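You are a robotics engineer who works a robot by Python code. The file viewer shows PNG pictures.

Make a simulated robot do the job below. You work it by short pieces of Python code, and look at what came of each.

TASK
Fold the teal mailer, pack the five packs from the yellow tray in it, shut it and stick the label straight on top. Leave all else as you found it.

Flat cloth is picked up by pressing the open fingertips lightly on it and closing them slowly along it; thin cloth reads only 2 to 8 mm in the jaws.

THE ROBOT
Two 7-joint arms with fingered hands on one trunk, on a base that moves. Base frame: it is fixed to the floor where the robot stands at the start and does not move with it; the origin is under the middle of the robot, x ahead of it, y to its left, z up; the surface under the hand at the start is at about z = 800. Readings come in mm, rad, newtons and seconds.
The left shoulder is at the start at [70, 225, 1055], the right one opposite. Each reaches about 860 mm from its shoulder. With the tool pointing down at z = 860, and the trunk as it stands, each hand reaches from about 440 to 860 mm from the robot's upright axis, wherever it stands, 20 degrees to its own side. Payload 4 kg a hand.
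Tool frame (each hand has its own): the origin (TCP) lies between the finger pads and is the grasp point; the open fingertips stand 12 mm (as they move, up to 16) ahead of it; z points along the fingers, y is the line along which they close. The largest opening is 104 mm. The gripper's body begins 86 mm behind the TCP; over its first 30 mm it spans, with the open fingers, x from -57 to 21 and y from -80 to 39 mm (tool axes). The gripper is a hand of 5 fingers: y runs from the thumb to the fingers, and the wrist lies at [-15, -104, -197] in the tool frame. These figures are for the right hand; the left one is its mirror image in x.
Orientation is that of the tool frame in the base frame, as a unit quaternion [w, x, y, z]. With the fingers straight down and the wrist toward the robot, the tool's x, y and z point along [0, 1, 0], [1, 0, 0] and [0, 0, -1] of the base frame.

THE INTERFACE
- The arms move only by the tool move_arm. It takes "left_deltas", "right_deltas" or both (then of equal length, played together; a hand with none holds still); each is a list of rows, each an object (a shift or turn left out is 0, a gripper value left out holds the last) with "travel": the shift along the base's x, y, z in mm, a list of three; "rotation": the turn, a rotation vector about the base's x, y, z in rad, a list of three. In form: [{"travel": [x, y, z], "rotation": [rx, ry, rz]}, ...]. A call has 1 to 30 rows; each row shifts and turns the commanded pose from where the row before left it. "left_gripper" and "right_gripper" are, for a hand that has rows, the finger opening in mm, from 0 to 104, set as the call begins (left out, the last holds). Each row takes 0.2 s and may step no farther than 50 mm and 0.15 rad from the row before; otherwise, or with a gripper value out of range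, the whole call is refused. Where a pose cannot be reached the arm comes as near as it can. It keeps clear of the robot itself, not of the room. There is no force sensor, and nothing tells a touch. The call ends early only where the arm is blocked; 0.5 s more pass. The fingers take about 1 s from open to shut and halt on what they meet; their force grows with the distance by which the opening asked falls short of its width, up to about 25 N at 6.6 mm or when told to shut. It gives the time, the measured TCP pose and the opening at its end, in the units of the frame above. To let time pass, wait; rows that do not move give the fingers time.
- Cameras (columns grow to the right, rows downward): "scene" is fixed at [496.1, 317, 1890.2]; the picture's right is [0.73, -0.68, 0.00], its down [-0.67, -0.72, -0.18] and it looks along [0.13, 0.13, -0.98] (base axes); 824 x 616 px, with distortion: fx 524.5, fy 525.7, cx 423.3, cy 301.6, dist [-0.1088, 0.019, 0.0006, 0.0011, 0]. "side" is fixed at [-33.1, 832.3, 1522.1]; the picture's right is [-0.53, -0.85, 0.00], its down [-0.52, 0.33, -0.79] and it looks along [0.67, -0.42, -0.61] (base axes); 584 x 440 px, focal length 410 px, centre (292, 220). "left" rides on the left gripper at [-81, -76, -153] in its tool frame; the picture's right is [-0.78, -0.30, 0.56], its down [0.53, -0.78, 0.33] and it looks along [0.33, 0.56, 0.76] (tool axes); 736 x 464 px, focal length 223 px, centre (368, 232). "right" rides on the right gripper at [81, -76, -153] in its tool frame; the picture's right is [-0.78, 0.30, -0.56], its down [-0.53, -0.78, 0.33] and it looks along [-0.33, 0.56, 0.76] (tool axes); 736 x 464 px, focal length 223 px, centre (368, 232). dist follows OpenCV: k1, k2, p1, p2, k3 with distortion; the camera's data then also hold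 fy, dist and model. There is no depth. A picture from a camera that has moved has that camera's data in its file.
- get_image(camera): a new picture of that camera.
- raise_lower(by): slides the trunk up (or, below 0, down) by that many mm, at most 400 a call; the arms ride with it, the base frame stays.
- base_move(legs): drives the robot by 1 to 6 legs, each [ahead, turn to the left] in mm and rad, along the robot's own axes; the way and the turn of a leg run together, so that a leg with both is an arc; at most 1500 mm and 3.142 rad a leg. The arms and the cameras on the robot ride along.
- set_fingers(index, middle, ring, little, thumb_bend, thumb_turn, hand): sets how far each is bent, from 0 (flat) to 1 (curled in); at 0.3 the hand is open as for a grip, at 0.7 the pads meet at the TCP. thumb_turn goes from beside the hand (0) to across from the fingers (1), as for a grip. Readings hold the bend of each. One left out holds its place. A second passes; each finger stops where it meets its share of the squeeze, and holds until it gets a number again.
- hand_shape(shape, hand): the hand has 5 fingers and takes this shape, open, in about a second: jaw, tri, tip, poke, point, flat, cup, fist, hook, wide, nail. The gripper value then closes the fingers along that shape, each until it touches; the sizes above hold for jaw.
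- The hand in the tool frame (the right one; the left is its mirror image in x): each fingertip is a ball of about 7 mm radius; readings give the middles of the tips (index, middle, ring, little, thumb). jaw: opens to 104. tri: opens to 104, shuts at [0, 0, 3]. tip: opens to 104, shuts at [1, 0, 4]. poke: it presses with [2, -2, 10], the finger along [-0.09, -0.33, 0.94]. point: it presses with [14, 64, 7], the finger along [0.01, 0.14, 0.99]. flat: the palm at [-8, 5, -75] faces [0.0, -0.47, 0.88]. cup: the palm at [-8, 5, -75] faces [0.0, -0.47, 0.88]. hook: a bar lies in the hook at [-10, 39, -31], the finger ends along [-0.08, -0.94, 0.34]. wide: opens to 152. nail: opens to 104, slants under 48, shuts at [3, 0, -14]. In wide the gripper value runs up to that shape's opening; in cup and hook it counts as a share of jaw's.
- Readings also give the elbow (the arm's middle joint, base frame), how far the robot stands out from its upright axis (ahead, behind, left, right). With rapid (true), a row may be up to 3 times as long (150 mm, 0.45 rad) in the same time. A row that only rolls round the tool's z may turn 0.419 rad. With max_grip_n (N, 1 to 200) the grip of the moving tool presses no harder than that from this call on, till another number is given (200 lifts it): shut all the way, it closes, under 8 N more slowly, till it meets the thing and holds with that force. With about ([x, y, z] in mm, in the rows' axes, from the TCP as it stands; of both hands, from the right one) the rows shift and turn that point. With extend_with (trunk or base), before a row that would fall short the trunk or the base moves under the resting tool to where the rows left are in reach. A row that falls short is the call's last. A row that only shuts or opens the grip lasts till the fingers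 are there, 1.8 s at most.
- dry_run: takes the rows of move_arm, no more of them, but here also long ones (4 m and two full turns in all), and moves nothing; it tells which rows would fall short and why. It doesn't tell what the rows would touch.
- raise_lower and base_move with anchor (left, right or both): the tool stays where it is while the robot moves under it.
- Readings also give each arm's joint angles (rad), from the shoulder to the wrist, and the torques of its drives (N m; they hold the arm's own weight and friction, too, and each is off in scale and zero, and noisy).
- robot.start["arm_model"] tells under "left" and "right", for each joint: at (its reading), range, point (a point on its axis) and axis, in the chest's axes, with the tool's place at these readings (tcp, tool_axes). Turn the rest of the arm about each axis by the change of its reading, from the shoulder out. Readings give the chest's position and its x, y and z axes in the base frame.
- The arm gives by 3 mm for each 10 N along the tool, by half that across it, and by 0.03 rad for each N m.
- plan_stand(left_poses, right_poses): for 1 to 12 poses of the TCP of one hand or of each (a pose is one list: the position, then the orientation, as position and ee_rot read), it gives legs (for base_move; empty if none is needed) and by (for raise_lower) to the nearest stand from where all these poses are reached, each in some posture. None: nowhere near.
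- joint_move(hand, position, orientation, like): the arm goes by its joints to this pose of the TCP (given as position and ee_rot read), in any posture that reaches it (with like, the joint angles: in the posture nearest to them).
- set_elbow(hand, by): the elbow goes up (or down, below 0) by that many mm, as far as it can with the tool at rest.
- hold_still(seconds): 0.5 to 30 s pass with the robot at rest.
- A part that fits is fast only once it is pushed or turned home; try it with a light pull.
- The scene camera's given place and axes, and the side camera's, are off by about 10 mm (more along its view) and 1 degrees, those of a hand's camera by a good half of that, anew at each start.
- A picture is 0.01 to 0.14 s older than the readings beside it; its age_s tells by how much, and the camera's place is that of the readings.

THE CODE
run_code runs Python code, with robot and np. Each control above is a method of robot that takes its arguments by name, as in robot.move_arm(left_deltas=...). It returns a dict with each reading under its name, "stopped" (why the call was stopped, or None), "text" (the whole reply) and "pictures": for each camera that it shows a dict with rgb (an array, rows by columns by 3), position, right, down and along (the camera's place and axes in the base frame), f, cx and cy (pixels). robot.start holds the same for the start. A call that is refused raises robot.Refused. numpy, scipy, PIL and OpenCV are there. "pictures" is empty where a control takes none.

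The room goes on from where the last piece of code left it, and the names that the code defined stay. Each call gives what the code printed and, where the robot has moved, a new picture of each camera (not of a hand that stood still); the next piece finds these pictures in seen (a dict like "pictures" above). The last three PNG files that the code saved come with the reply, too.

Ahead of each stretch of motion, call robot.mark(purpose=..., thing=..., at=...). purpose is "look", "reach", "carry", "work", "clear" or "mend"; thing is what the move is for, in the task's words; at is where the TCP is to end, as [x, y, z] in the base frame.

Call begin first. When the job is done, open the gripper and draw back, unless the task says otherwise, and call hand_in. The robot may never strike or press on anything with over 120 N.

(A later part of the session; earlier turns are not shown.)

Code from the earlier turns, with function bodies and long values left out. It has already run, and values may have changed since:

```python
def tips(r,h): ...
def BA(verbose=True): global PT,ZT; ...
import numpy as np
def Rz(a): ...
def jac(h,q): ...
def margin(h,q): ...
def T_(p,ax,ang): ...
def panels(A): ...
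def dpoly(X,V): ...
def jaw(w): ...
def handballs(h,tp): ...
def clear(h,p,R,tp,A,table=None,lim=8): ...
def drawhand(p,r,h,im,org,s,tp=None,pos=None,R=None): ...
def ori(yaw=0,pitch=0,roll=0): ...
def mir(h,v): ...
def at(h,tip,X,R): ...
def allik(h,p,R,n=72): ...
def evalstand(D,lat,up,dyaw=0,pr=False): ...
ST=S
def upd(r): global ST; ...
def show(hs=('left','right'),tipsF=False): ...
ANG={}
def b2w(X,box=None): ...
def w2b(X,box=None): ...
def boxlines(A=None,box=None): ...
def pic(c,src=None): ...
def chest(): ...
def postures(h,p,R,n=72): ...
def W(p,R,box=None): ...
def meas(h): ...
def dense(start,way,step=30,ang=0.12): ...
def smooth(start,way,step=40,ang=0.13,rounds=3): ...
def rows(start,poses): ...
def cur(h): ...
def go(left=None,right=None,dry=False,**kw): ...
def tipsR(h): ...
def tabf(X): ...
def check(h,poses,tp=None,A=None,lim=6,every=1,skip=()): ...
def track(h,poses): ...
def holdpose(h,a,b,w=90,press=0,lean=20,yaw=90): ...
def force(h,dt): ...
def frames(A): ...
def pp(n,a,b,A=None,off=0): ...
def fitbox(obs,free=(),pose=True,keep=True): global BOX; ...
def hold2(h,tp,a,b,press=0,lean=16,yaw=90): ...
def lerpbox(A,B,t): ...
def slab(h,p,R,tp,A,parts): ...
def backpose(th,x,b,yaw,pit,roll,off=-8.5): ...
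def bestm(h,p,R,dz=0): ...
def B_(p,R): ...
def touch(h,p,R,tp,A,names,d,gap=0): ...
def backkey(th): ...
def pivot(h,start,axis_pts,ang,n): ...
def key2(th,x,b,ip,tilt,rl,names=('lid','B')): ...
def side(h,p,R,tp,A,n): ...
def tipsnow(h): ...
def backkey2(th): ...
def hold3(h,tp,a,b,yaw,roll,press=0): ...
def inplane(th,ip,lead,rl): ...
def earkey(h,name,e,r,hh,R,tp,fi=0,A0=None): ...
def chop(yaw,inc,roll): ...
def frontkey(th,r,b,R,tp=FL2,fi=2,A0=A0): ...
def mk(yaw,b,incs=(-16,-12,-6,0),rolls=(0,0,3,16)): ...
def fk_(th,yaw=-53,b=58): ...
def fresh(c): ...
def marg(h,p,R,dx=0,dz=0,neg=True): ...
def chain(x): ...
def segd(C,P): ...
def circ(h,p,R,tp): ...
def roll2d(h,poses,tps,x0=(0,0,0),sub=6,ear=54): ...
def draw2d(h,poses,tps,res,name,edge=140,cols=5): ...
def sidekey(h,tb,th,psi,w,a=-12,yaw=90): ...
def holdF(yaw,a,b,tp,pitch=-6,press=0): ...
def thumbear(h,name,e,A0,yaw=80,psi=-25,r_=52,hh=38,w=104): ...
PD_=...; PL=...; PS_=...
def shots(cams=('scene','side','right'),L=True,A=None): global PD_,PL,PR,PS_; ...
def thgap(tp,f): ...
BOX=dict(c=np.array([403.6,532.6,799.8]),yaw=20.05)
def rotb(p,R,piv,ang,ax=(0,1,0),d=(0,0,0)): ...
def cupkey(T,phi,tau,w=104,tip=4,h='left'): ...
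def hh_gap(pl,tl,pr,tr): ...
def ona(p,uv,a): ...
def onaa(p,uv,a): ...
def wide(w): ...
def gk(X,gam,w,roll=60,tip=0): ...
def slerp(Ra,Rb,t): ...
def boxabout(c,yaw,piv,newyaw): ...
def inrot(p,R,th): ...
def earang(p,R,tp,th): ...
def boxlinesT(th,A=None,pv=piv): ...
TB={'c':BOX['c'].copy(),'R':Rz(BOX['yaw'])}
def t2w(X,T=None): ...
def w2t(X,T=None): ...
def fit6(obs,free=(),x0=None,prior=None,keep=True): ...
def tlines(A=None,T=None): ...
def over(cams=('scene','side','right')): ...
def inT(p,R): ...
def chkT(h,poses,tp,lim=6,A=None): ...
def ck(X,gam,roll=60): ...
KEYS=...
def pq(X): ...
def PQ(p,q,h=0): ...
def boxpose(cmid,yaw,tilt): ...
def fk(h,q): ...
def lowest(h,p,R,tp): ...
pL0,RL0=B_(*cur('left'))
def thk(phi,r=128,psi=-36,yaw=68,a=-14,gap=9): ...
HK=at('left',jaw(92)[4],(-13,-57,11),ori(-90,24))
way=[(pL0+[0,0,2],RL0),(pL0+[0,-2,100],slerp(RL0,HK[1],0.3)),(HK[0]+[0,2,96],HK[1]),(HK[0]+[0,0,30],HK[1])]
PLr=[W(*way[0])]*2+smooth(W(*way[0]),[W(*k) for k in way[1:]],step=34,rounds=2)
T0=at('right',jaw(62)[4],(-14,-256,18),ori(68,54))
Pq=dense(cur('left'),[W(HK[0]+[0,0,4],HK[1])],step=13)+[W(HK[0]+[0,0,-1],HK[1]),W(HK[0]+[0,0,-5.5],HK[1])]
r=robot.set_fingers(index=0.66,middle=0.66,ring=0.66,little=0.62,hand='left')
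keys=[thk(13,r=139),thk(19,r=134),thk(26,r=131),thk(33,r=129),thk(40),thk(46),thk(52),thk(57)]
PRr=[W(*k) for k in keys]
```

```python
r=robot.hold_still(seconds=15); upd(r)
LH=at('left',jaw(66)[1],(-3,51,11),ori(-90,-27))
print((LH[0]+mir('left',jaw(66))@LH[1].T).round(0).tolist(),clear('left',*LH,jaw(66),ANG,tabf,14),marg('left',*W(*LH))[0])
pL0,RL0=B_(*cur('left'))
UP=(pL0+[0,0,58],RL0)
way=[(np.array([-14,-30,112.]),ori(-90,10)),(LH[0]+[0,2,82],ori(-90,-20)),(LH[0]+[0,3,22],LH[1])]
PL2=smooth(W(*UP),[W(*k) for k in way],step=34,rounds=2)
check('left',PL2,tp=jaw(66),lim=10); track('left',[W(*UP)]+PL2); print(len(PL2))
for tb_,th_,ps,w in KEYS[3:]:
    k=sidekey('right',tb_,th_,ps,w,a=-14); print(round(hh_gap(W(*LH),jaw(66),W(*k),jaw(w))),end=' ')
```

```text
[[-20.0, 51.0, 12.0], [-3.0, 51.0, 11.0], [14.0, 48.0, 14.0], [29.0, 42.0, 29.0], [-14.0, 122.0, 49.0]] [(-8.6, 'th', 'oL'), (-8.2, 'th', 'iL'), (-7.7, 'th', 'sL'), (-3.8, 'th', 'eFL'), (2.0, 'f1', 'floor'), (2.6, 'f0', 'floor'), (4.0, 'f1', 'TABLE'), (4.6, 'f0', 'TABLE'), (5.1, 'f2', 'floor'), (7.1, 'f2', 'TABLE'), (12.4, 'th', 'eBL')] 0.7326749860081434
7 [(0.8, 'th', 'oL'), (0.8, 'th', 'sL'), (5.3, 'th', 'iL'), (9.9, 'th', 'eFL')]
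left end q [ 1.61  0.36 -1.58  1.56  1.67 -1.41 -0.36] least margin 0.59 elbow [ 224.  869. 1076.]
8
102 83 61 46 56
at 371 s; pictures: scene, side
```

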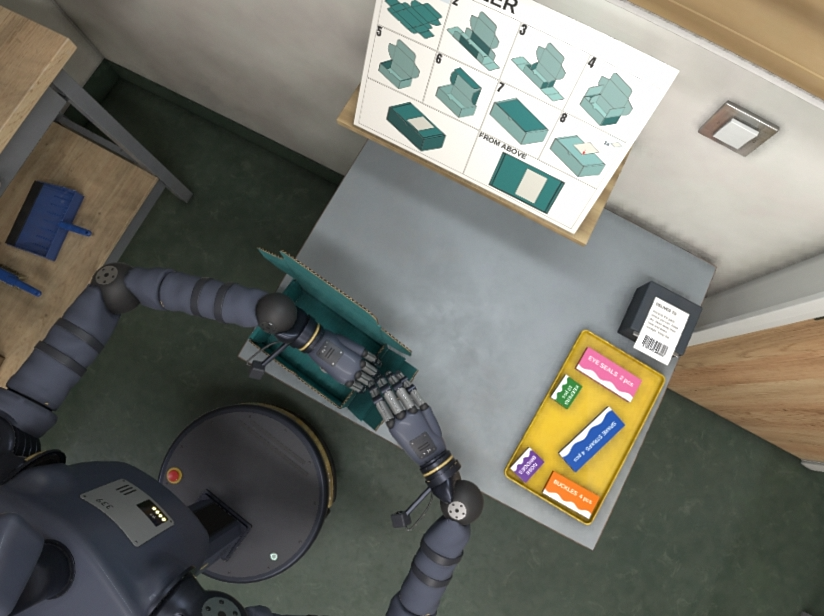

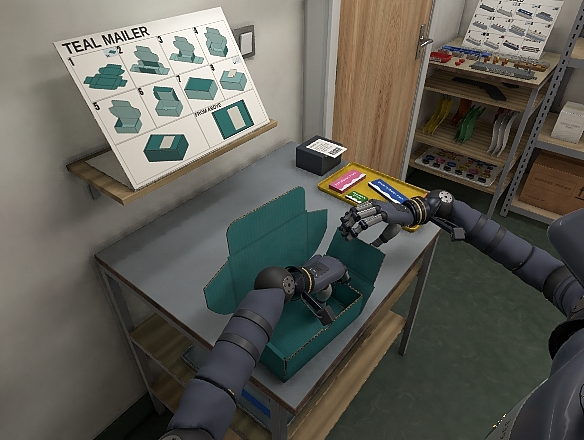

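```python
LH=at('left',jaw(92)[1],(-3,40,11),ori(-90,-20))
print((LH[0]+mir('left',jaw(92))@LH[1].T).round(0).tolist(),clear('left',*LH,jaw(92),ANG,tabf,14),marg('left',*W(*LH))[0])
for tb_,th_,ps,w in KEYS[3:]:
    k=sidekey('right',tb_,th_,ps,w,a=-14); print(round(hh_gap(W(*LH),jaw(92),W(*k),jaw(w))),end=' ')
way=[(np.array([-14,-30,112.]),ori(-90,10)),(LH[0]+[0,2,80],ori(-90,-16)),(LH[0]+[0,1,22],LH[1])]
PL2=smooth(W(*UP),[W(*k) for k in way],step=34,rounds=2)
check('left',PL2,tp=jaw(92),lim=10,A=dict(ANG,oR=33))
PRr=[W(*thk(f)) for f in (51,44,38,34,34,34)]
PLr=[cur('left')]*3+[W(pL0+[0,0,z],RL0) for z in (14,34,58)]
for a_,b_ in zip(PLr,PRr): print(round(hh_gap(a_,tipsR('left'),b_,jaw(62))),end=' ')
print(round(hh_gap(PLr[-1],jaw(92),PRr[-1],jaw(62))), [round(hh_gap(a_,jaw(92),PRr[-1],jaw(62))) for a_ in PL2[:3]])
```

```text
[[-20.0, 40.0, 12.0], [-3.0, 40.0, 11.0], [14.0, 38.0, 14.0], [29.0, 34.0, 32.0], [-14.0, 140.0, 49.0]] [(-1.7, 'th', 'oL'), (-1.7, 'th', 'sL'), (2.0, 'f1', 'floor'), (2.8, 'f0', 'floor'), (3.3, 'th', 'iL'), (4.0, 'f1', 'TABLE'), (4.8, 'f0', 'TABLE'), (5.4, 'f2', 'floor'), (7.4, 'f2', 'TABLE'), (7.9, 'th', 'eFL')] 0.8103051779710302
111 91 65 52 57 51 53 54 47 36 30 11 [37, 63, 90]
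at 371 s; pictures: none, as the robot has not moved
```

```python
LH=at('left',jaw(92)[1],(-3,50,11),ori(-90,-20))
print(clear('left',LH[0]+[0,0,-3],LH[1],jaw(92),ANG,tabf,14))
UP=(pL0+[0,6,60],RL0); PLr[-1]=W(*UP)
way=[(np.array([-14,-30,112.]),ori(-90,10)),(LH[0]+[0,2,80],ori(-90,-16)),(LH[0]+[0,1,14],LH[1])]
PL2=smooth(W(*UP),[W(*k) for k in way],step=34,rounds=2)
check('left',PL2,tp=jaw(92),lim=10,A=dict(ANG,oR=33))
robot.mark(purpose='reach',thing='floor of the teal mailer',at=[float(x) for x in W(*LH)[0]])
go(left=PLr,right=PRr)
go(left=PL2,left_gripper=92)
print(np.array([w2b(t) for t in tips(ST,'left')]).round(1), ST['left_bend'])
ANG.update(oR=32,sR=3,eFR=82,eBR=82)
shots(cams=('scene','side','right'))
```

```text
[(-1.0, 'f1', 'floor'), (-0.2, 'f0', 'floor'), (1.0, 'f1', 'TABLE'), (1.8, 'f0', 'TABLE'), (2.4, 'f2', 'floor'), (3.3, 'th', 'oL'), (3.3, 'th', 'sL'), (4.4, 'f2', 'TABLE'), (7.3, 'th', 'iL'), (13.8, 'th', 'eFL')]
left off target [-0.5 -0.7 -1.9] turn [ 0.001  0.    -0.   ] w 54.4
right off target [ 0.1  2.4 -2.8] turn [ 0.001 -0.002  0.   ] w 62.5
left off target [-0.4  0.9 -0.2] turn [ 0.003 -0.     0.   ] w 93.9
[[-19.6  52.3  25.1]
 [ -2.8  52.8  25.1]
 [ 14.2  51.4  27.4]
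 [ 26.9  45.8  43.3]
 [-13.9 152.6  62. ]] [0.34, 0.35, 0.35, 0.36, 0.33, 0.98]
at 375 s; pictures: scene, right, left, side, a.png, b.png, c.png
```

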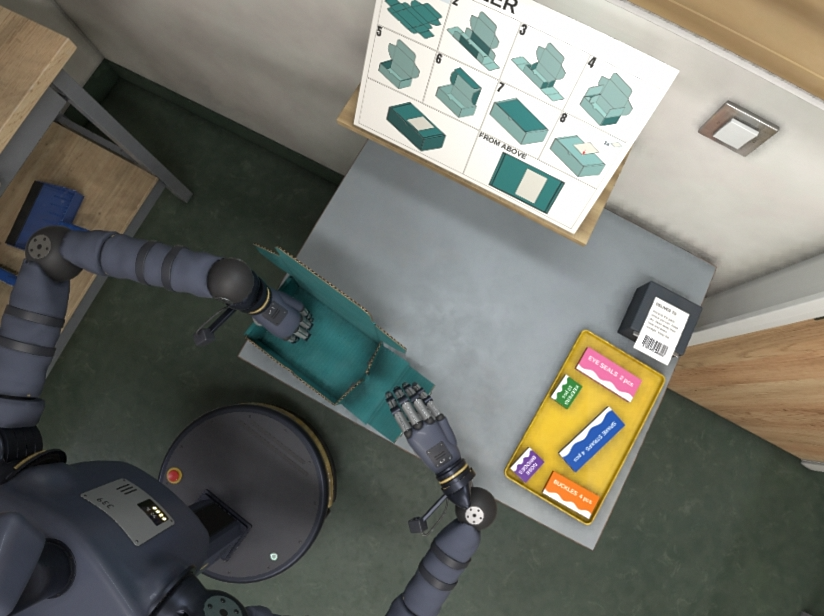

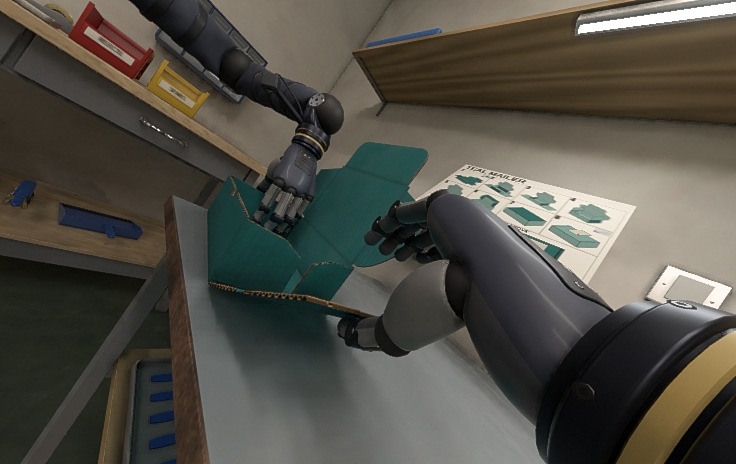

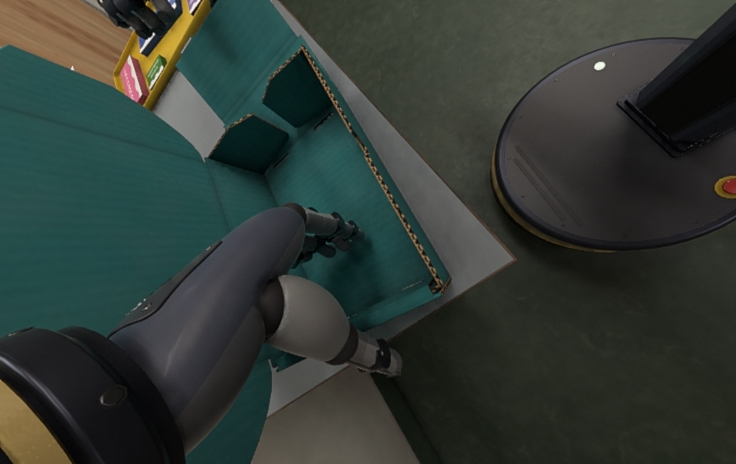

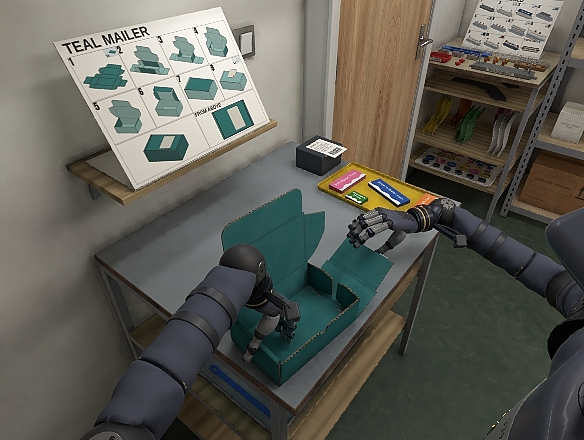

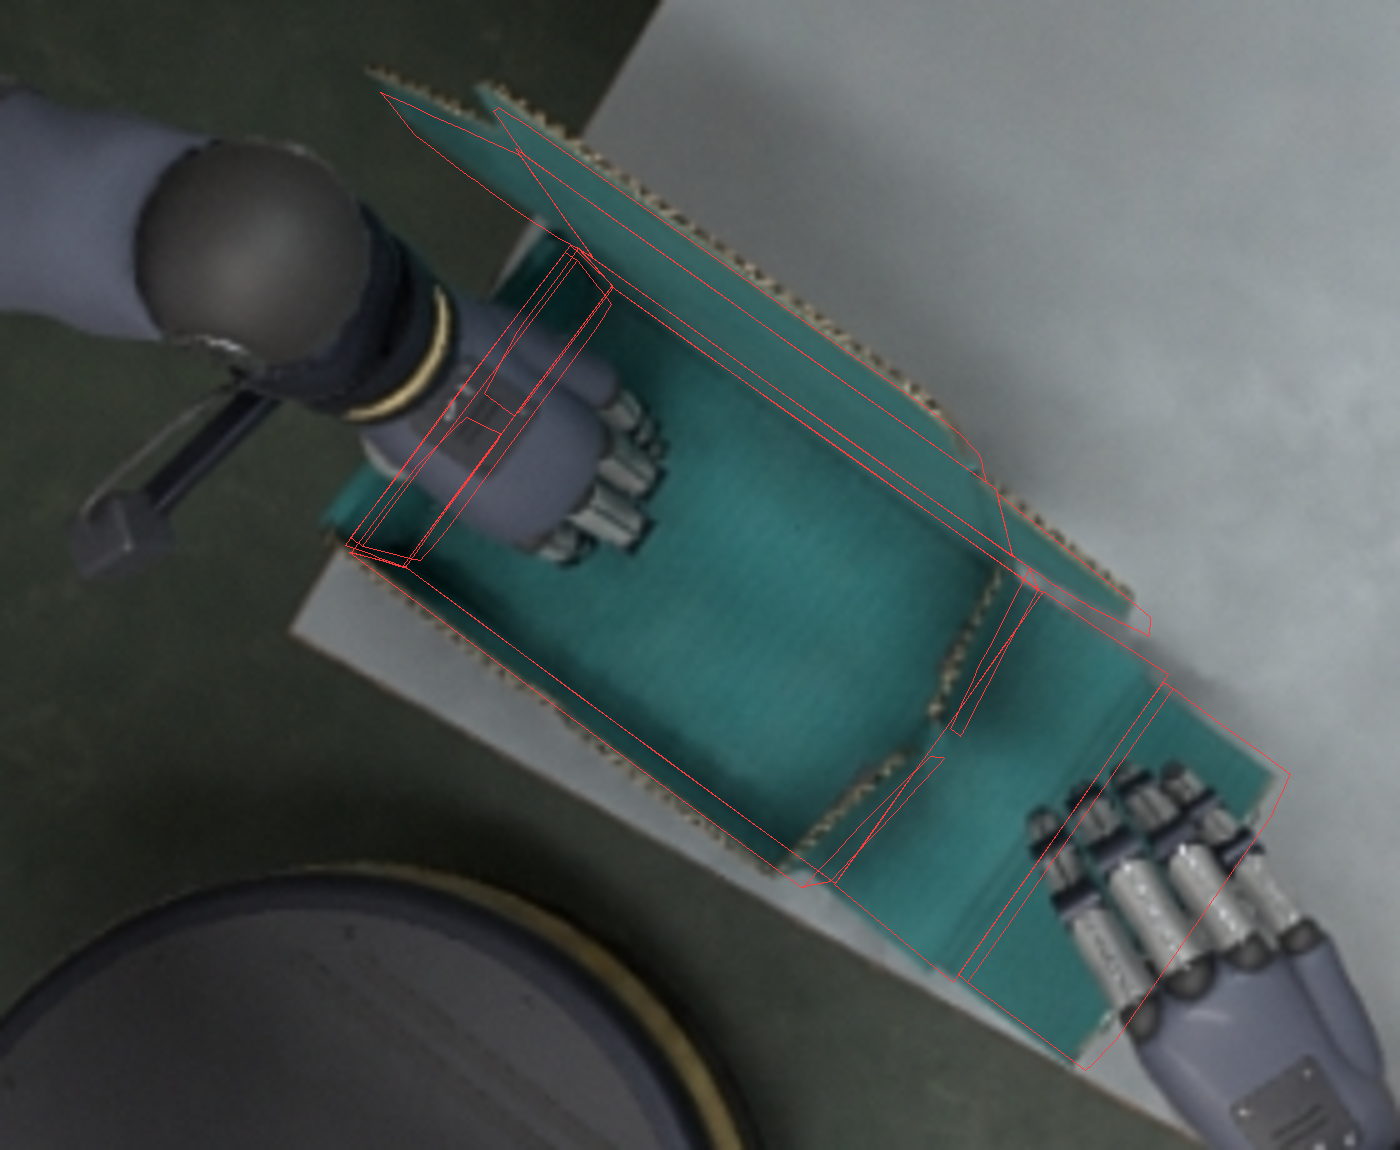

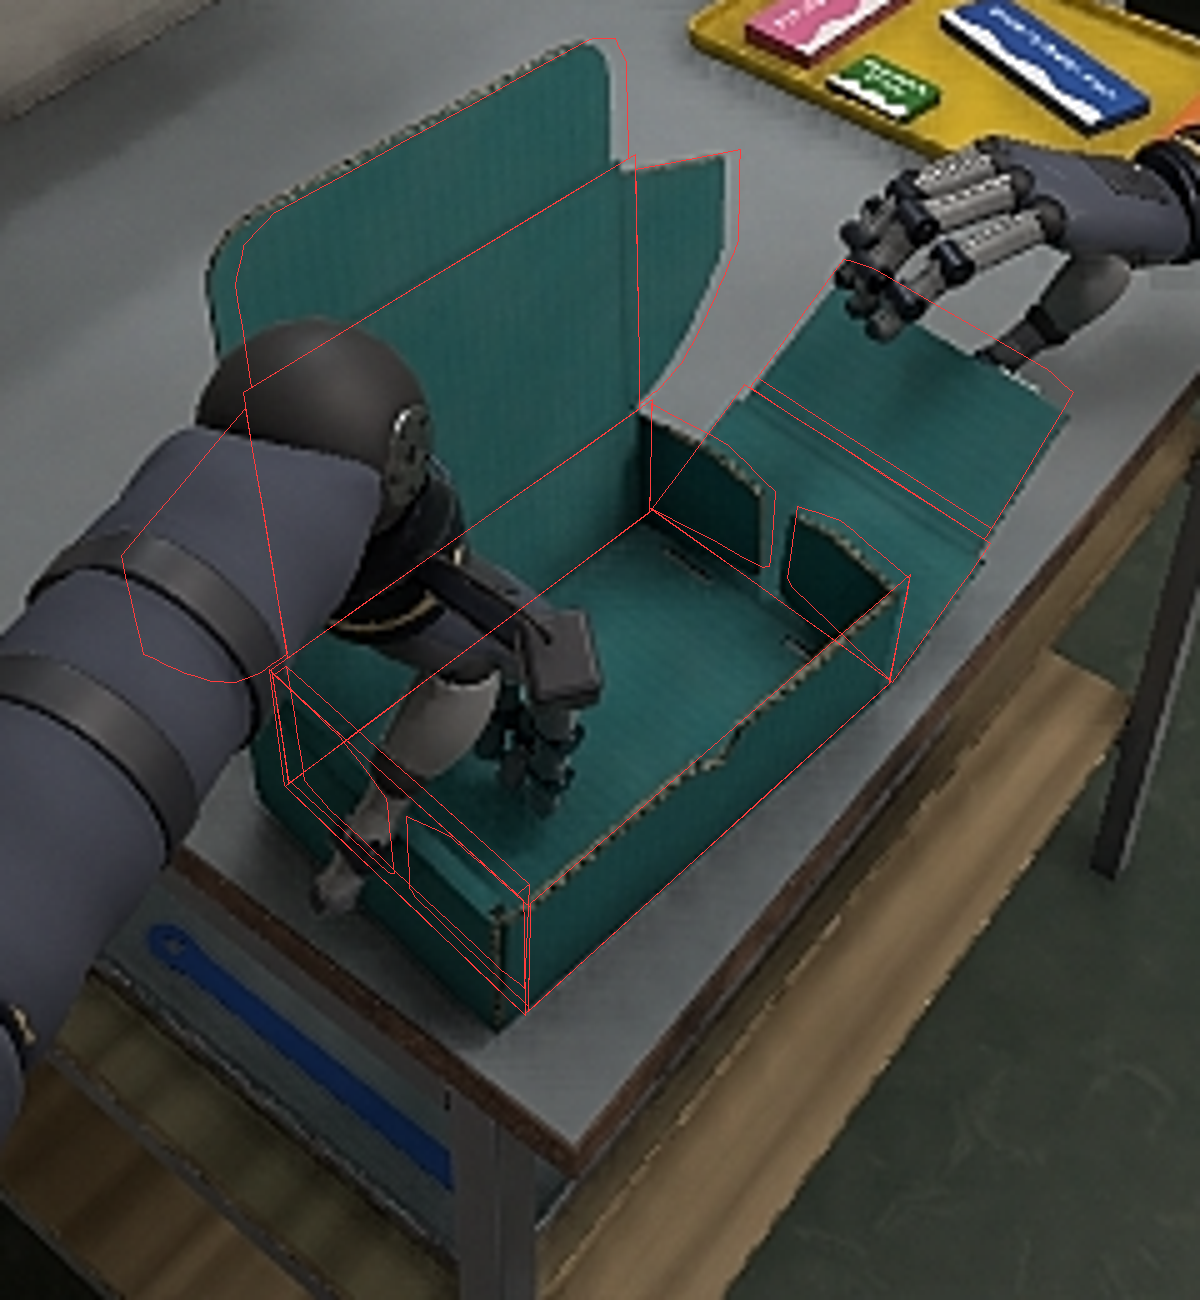

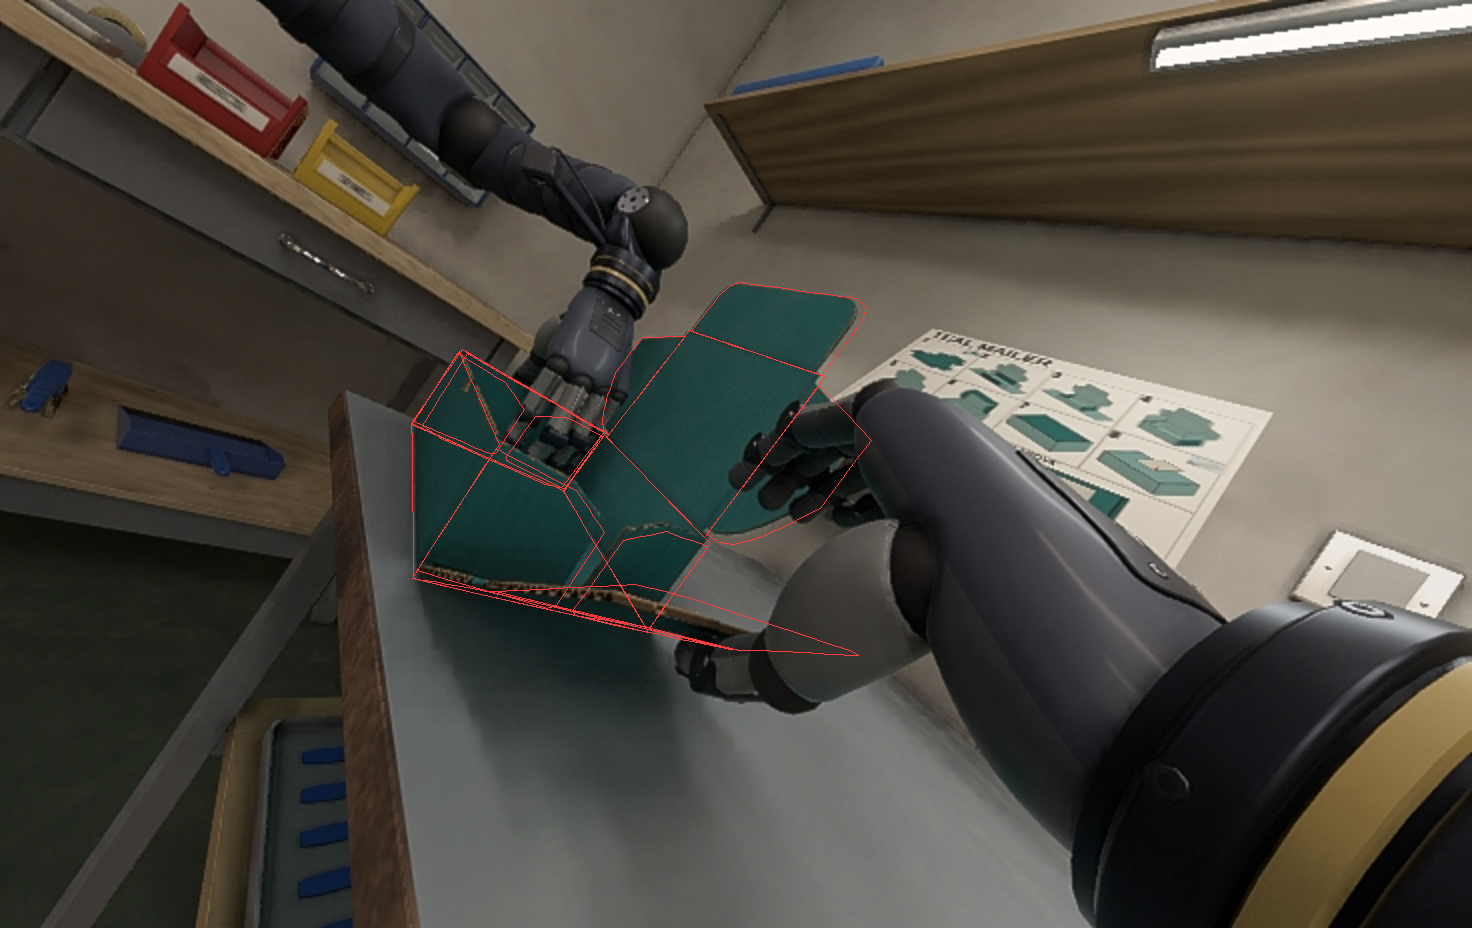

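```python
obs=[(PS_,(180,230),5,[('iR',69,-264,1277,772),('iR',-69,-264,1072,1061),('oR',-72.5,-187,931,972),('F',-144.5,-110,775,875),('F',-144.5,110,327,535),('eFR',-126,-177.5,908,752),('eBR',126,-177.5,934,720),('B',144.5,-110,1002,553)]),
     (PD_,(180,180),5,[('iR',-69,-264,1070,417),('F',-144.5,110,502,920),('F',-144.5,-110,898,590),('B',144.5,-110,638,408),('floor',-72,112,499,1030),('oR',-72.5,-187,984,566),('eFR',-126,-177.5,783,521),('eBR',126,-177.5,764,497),('oR',72.5,-187,735,399)]),
     (PL,(0,0),2,[('F',-144.5,-110,603,95),('eFR',-126,-177.5,527,203),('eBR',126,-177.5,499,228),('B',144.5,-110,414,320),('floor',72,-112,534,350)])]
flat=lambda T,A:[(t2w(X,T)[2]-ZT)*.7 for X in ([-72,112,0],[72,112,0],[0,-112,0])]
x=fit6(obs,free=('F','B','eFR','eBR','oR','sR'),x0=[426,541,800,13,0,0],prior=flat)
BOX['c']=np.r_[x[:2],ZT]; BOX['yaw']=x[3]; TB.update(c=BOX['c'].copy(),R=Rz(x[3]))
print(np.array([w2b(t) for t in tips(ST,'left')]).round(1)); print(np.array([w2b(t) for t in tips(ST,'right')]).round(1))
over(('scene','side','left'))
```

```text
pose [ 4.263e+02  5.417e+02  8.005e+02  1.220e+01 -1.000e-01  4.000e-01] {'F': 87.8, 'B': 87.1, 'eFR': 79.2, 'eBR': 78.1, 'oR': 28.7, 'sR': 2.0} res [1.5 2.3 0.2 0.6 0.5 0.9 1.4 1.8 0.7 1.1 0.6 1.  0.9 0.8 1.5 0.2 0.6 0.9
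 1.2 1.9 0.6 1.1]
[[-20.2  40.3  25.1]
 [ -3.4  40.9  25.1]
 [ 13.7  39.7  27.4]
 [ 26.4  34.2  43.3]
 [-15.6 140.5  62. ]]
[[   0.5 -187.6  122.8]
 [  16.2 -193.8  123.3]
 [  31.7 -202.6  127.6]
 [  41.1 -216.2  135.3]
 [ -11.  -232.2   61. ]]
at 375 s; pictures: a.png, b.png, c.png
```

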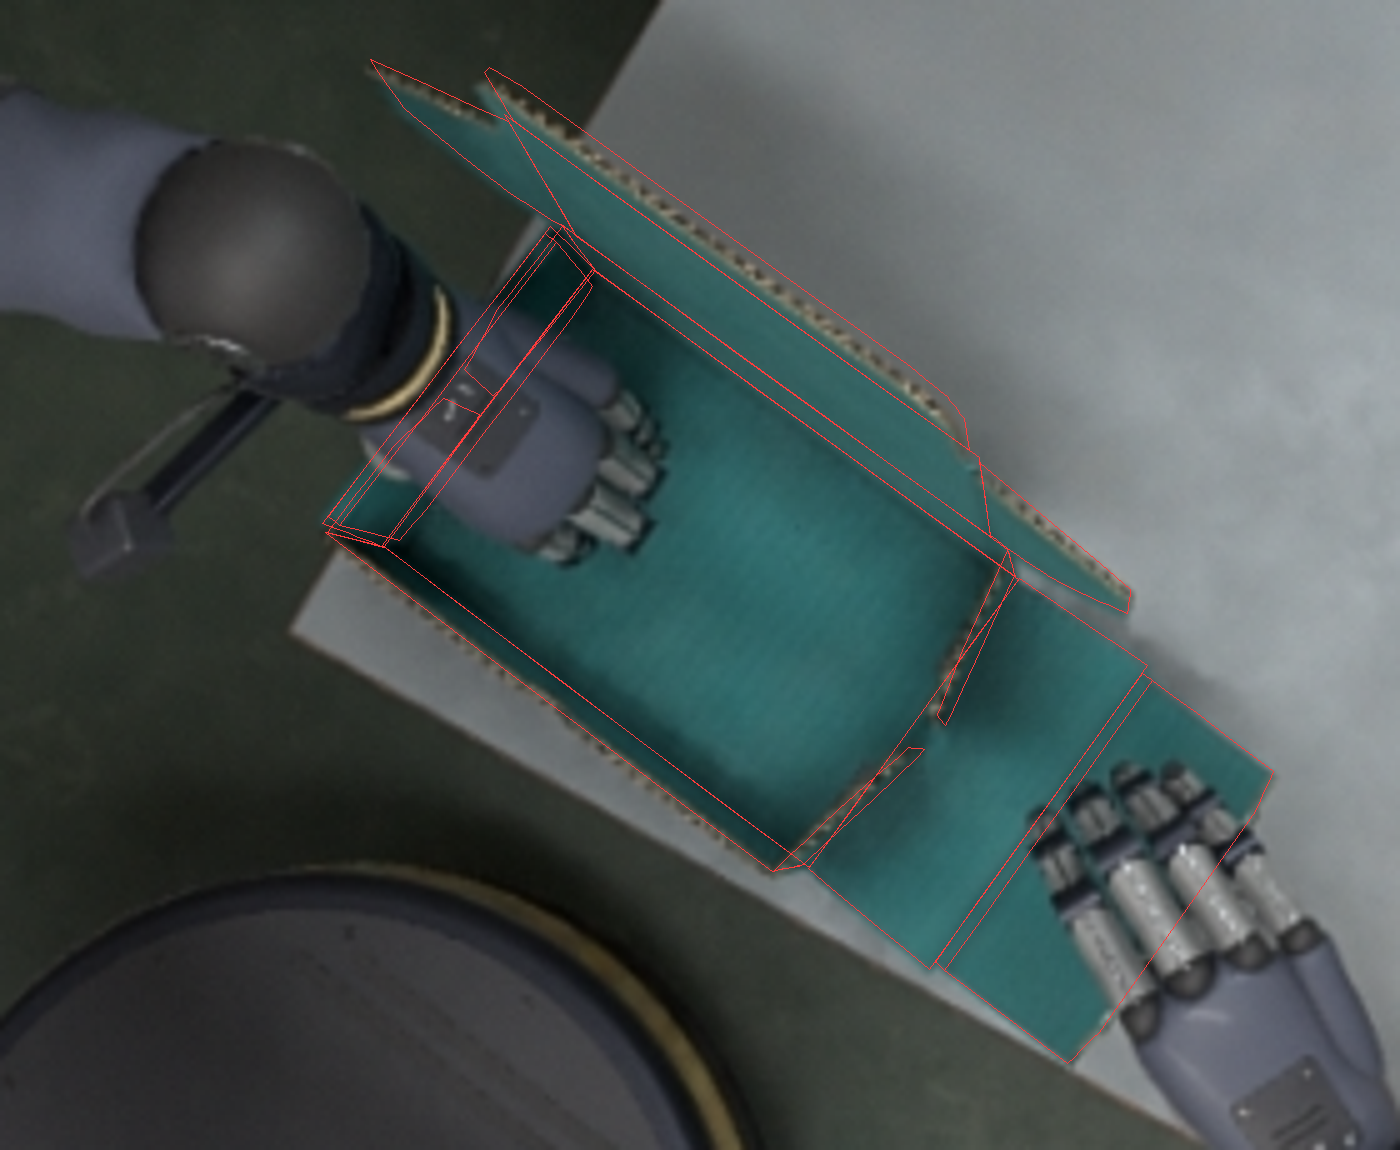

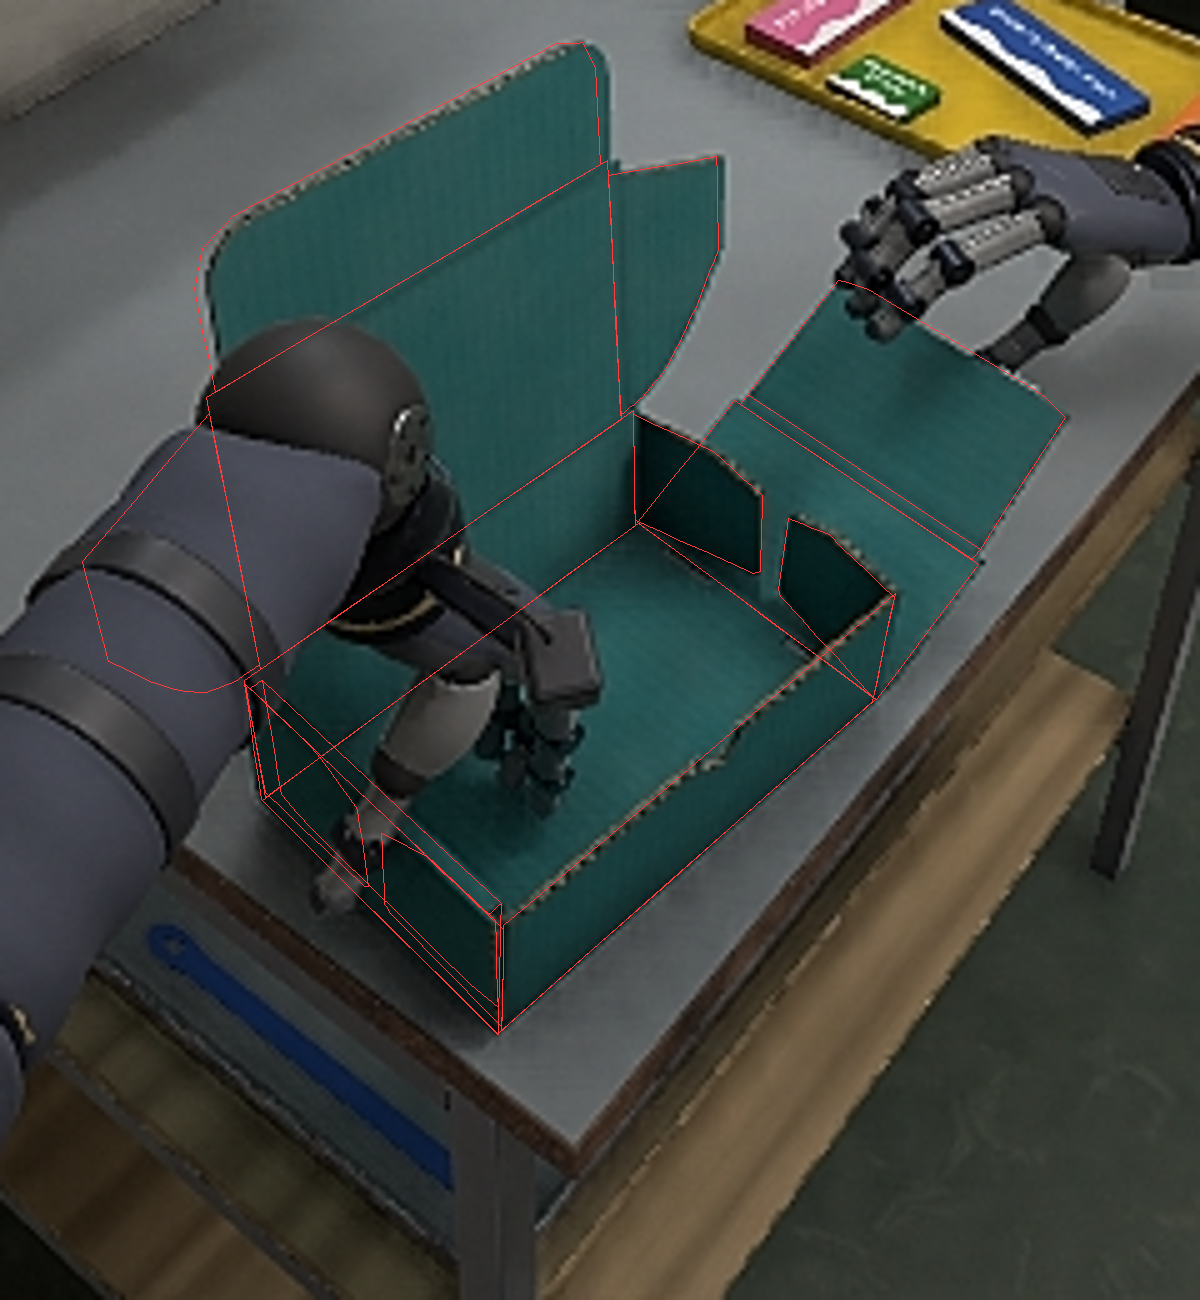

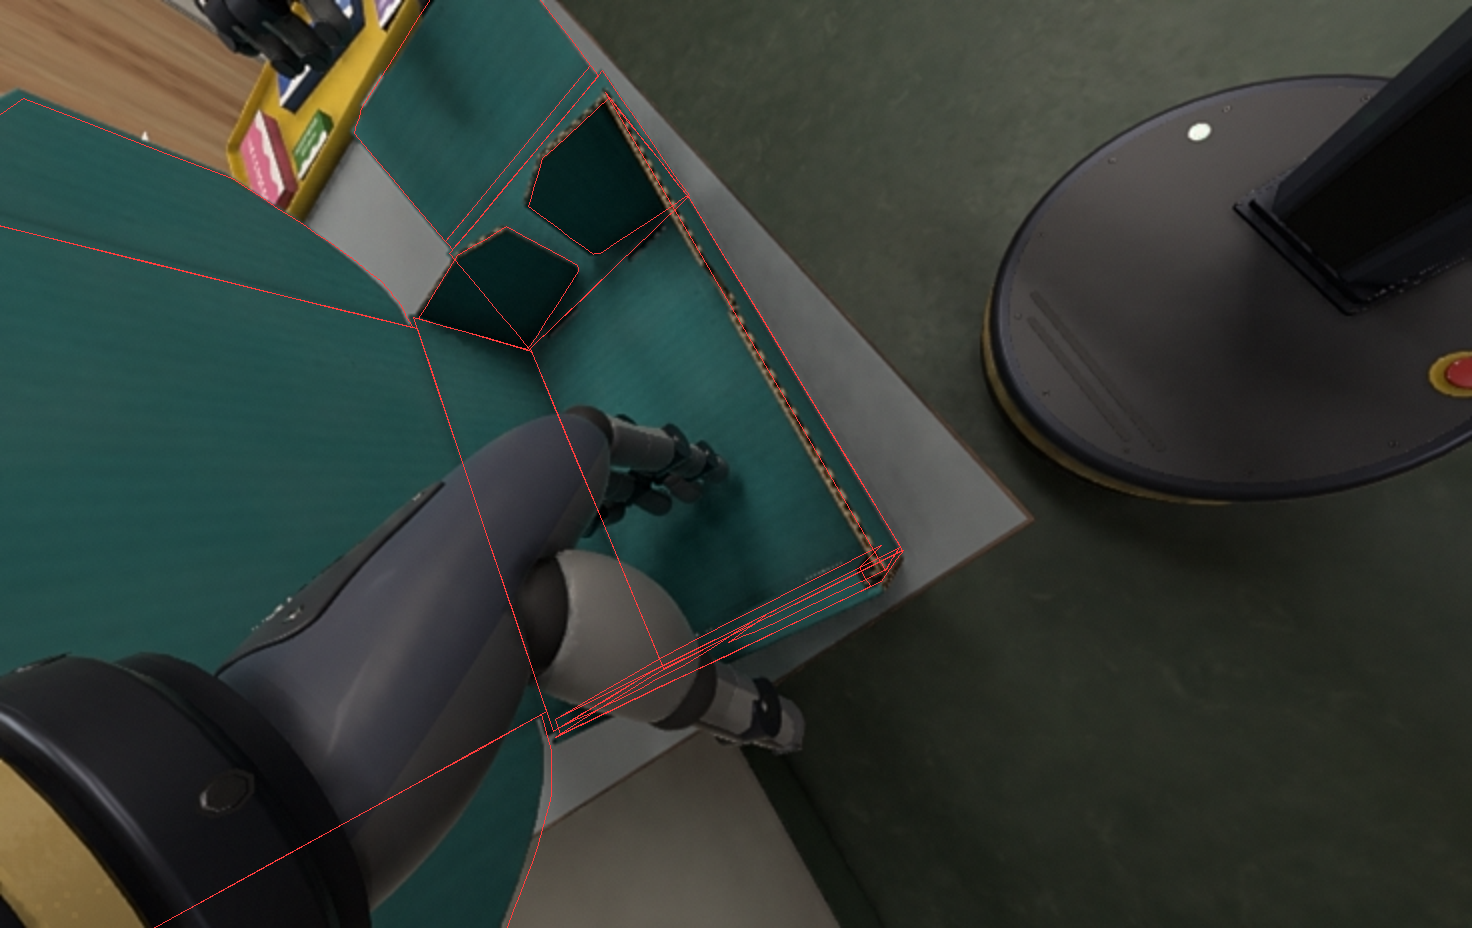

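```python
LH=at('left',jaw(92)[1],(-3,51,11),ori(-90,-20))
PLr=[W(LH[0]+[0,0,z],LH[1]) for z in (5,-1,-6.5)]
phis=[33,38,43,49,56,63,70,77,83,88,91]
keys=[thk(f,r=128-8*min(1,(f-29)/40),a=-12) for f in phis]
for f,k in zip(phis,keys): print(f,clear('right',*k,jaw(62),dict(ANG,oR=f-1,sR=2,eFR=88,eBR=88),tabf,14))
PRr=[cur('right')]*3+[W(*k) for k in keys]; PLr+=[PLr[-1]]*len(keys)
robot.mark(purpose='work',thing='right side wall of the teal mailer',at=[float(x) for x in PRr[-1][0]])
go(left=PLr,right=PRr)
print(np.array([w2b(t) for t in tips(ST,'left')]).round(1)); print(np.array([w2b(t) for t in tips(ST,'right')]).round(1))
ANG.update(oR=89,sR=5,eFR=90,eBR=90)
shots(cams=('scene','side','left'))
```

```text
33 [(-0.7, 'th', 'iR')]
38 [(1.6, 'th', 'iR')]
43 [(2.9, 'th', 'iR')]
49 [(2.8, 'th', 'iR')]
56 [(2.7, 'th', 'iR')]
63 [(2.6, 'th', 'iR')]
70 [(2.5, 'th', 'iR')]
77 [(2.5, 'th', 'iR')]
83 [(2.5, 'th', 'iR')]
88 [(2.5, 'th', 'iR')]
91 [(2.5, 'th', 'iR')]
left off target [ 1.4 -0.2  5.3] turn [-0.012 -0.011  0.001] w 94.7
right off target [ 0.1  2.6 -1.1] turn [ 0.    -0.006  0.002] w 62.6
[[-18.7  48.8   9.6]
 [ -1.4  51.1  10.7]
 [ 16.   49.5  13.5]
 [ 28.6  44.2  29.5]
 [-12.5 151.3  46.1]]
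[[   0.5  -71.1  180.6]
 [  16.1  -77.5  181.1]
 [  31.6  -86.4  185.5]
 [  40.8 -100.1  193.3]
 [ -11.2 -115.8  118.8]]
at 379 s; pictures: scene, right, left, side, a.png, b.png, c.png
```

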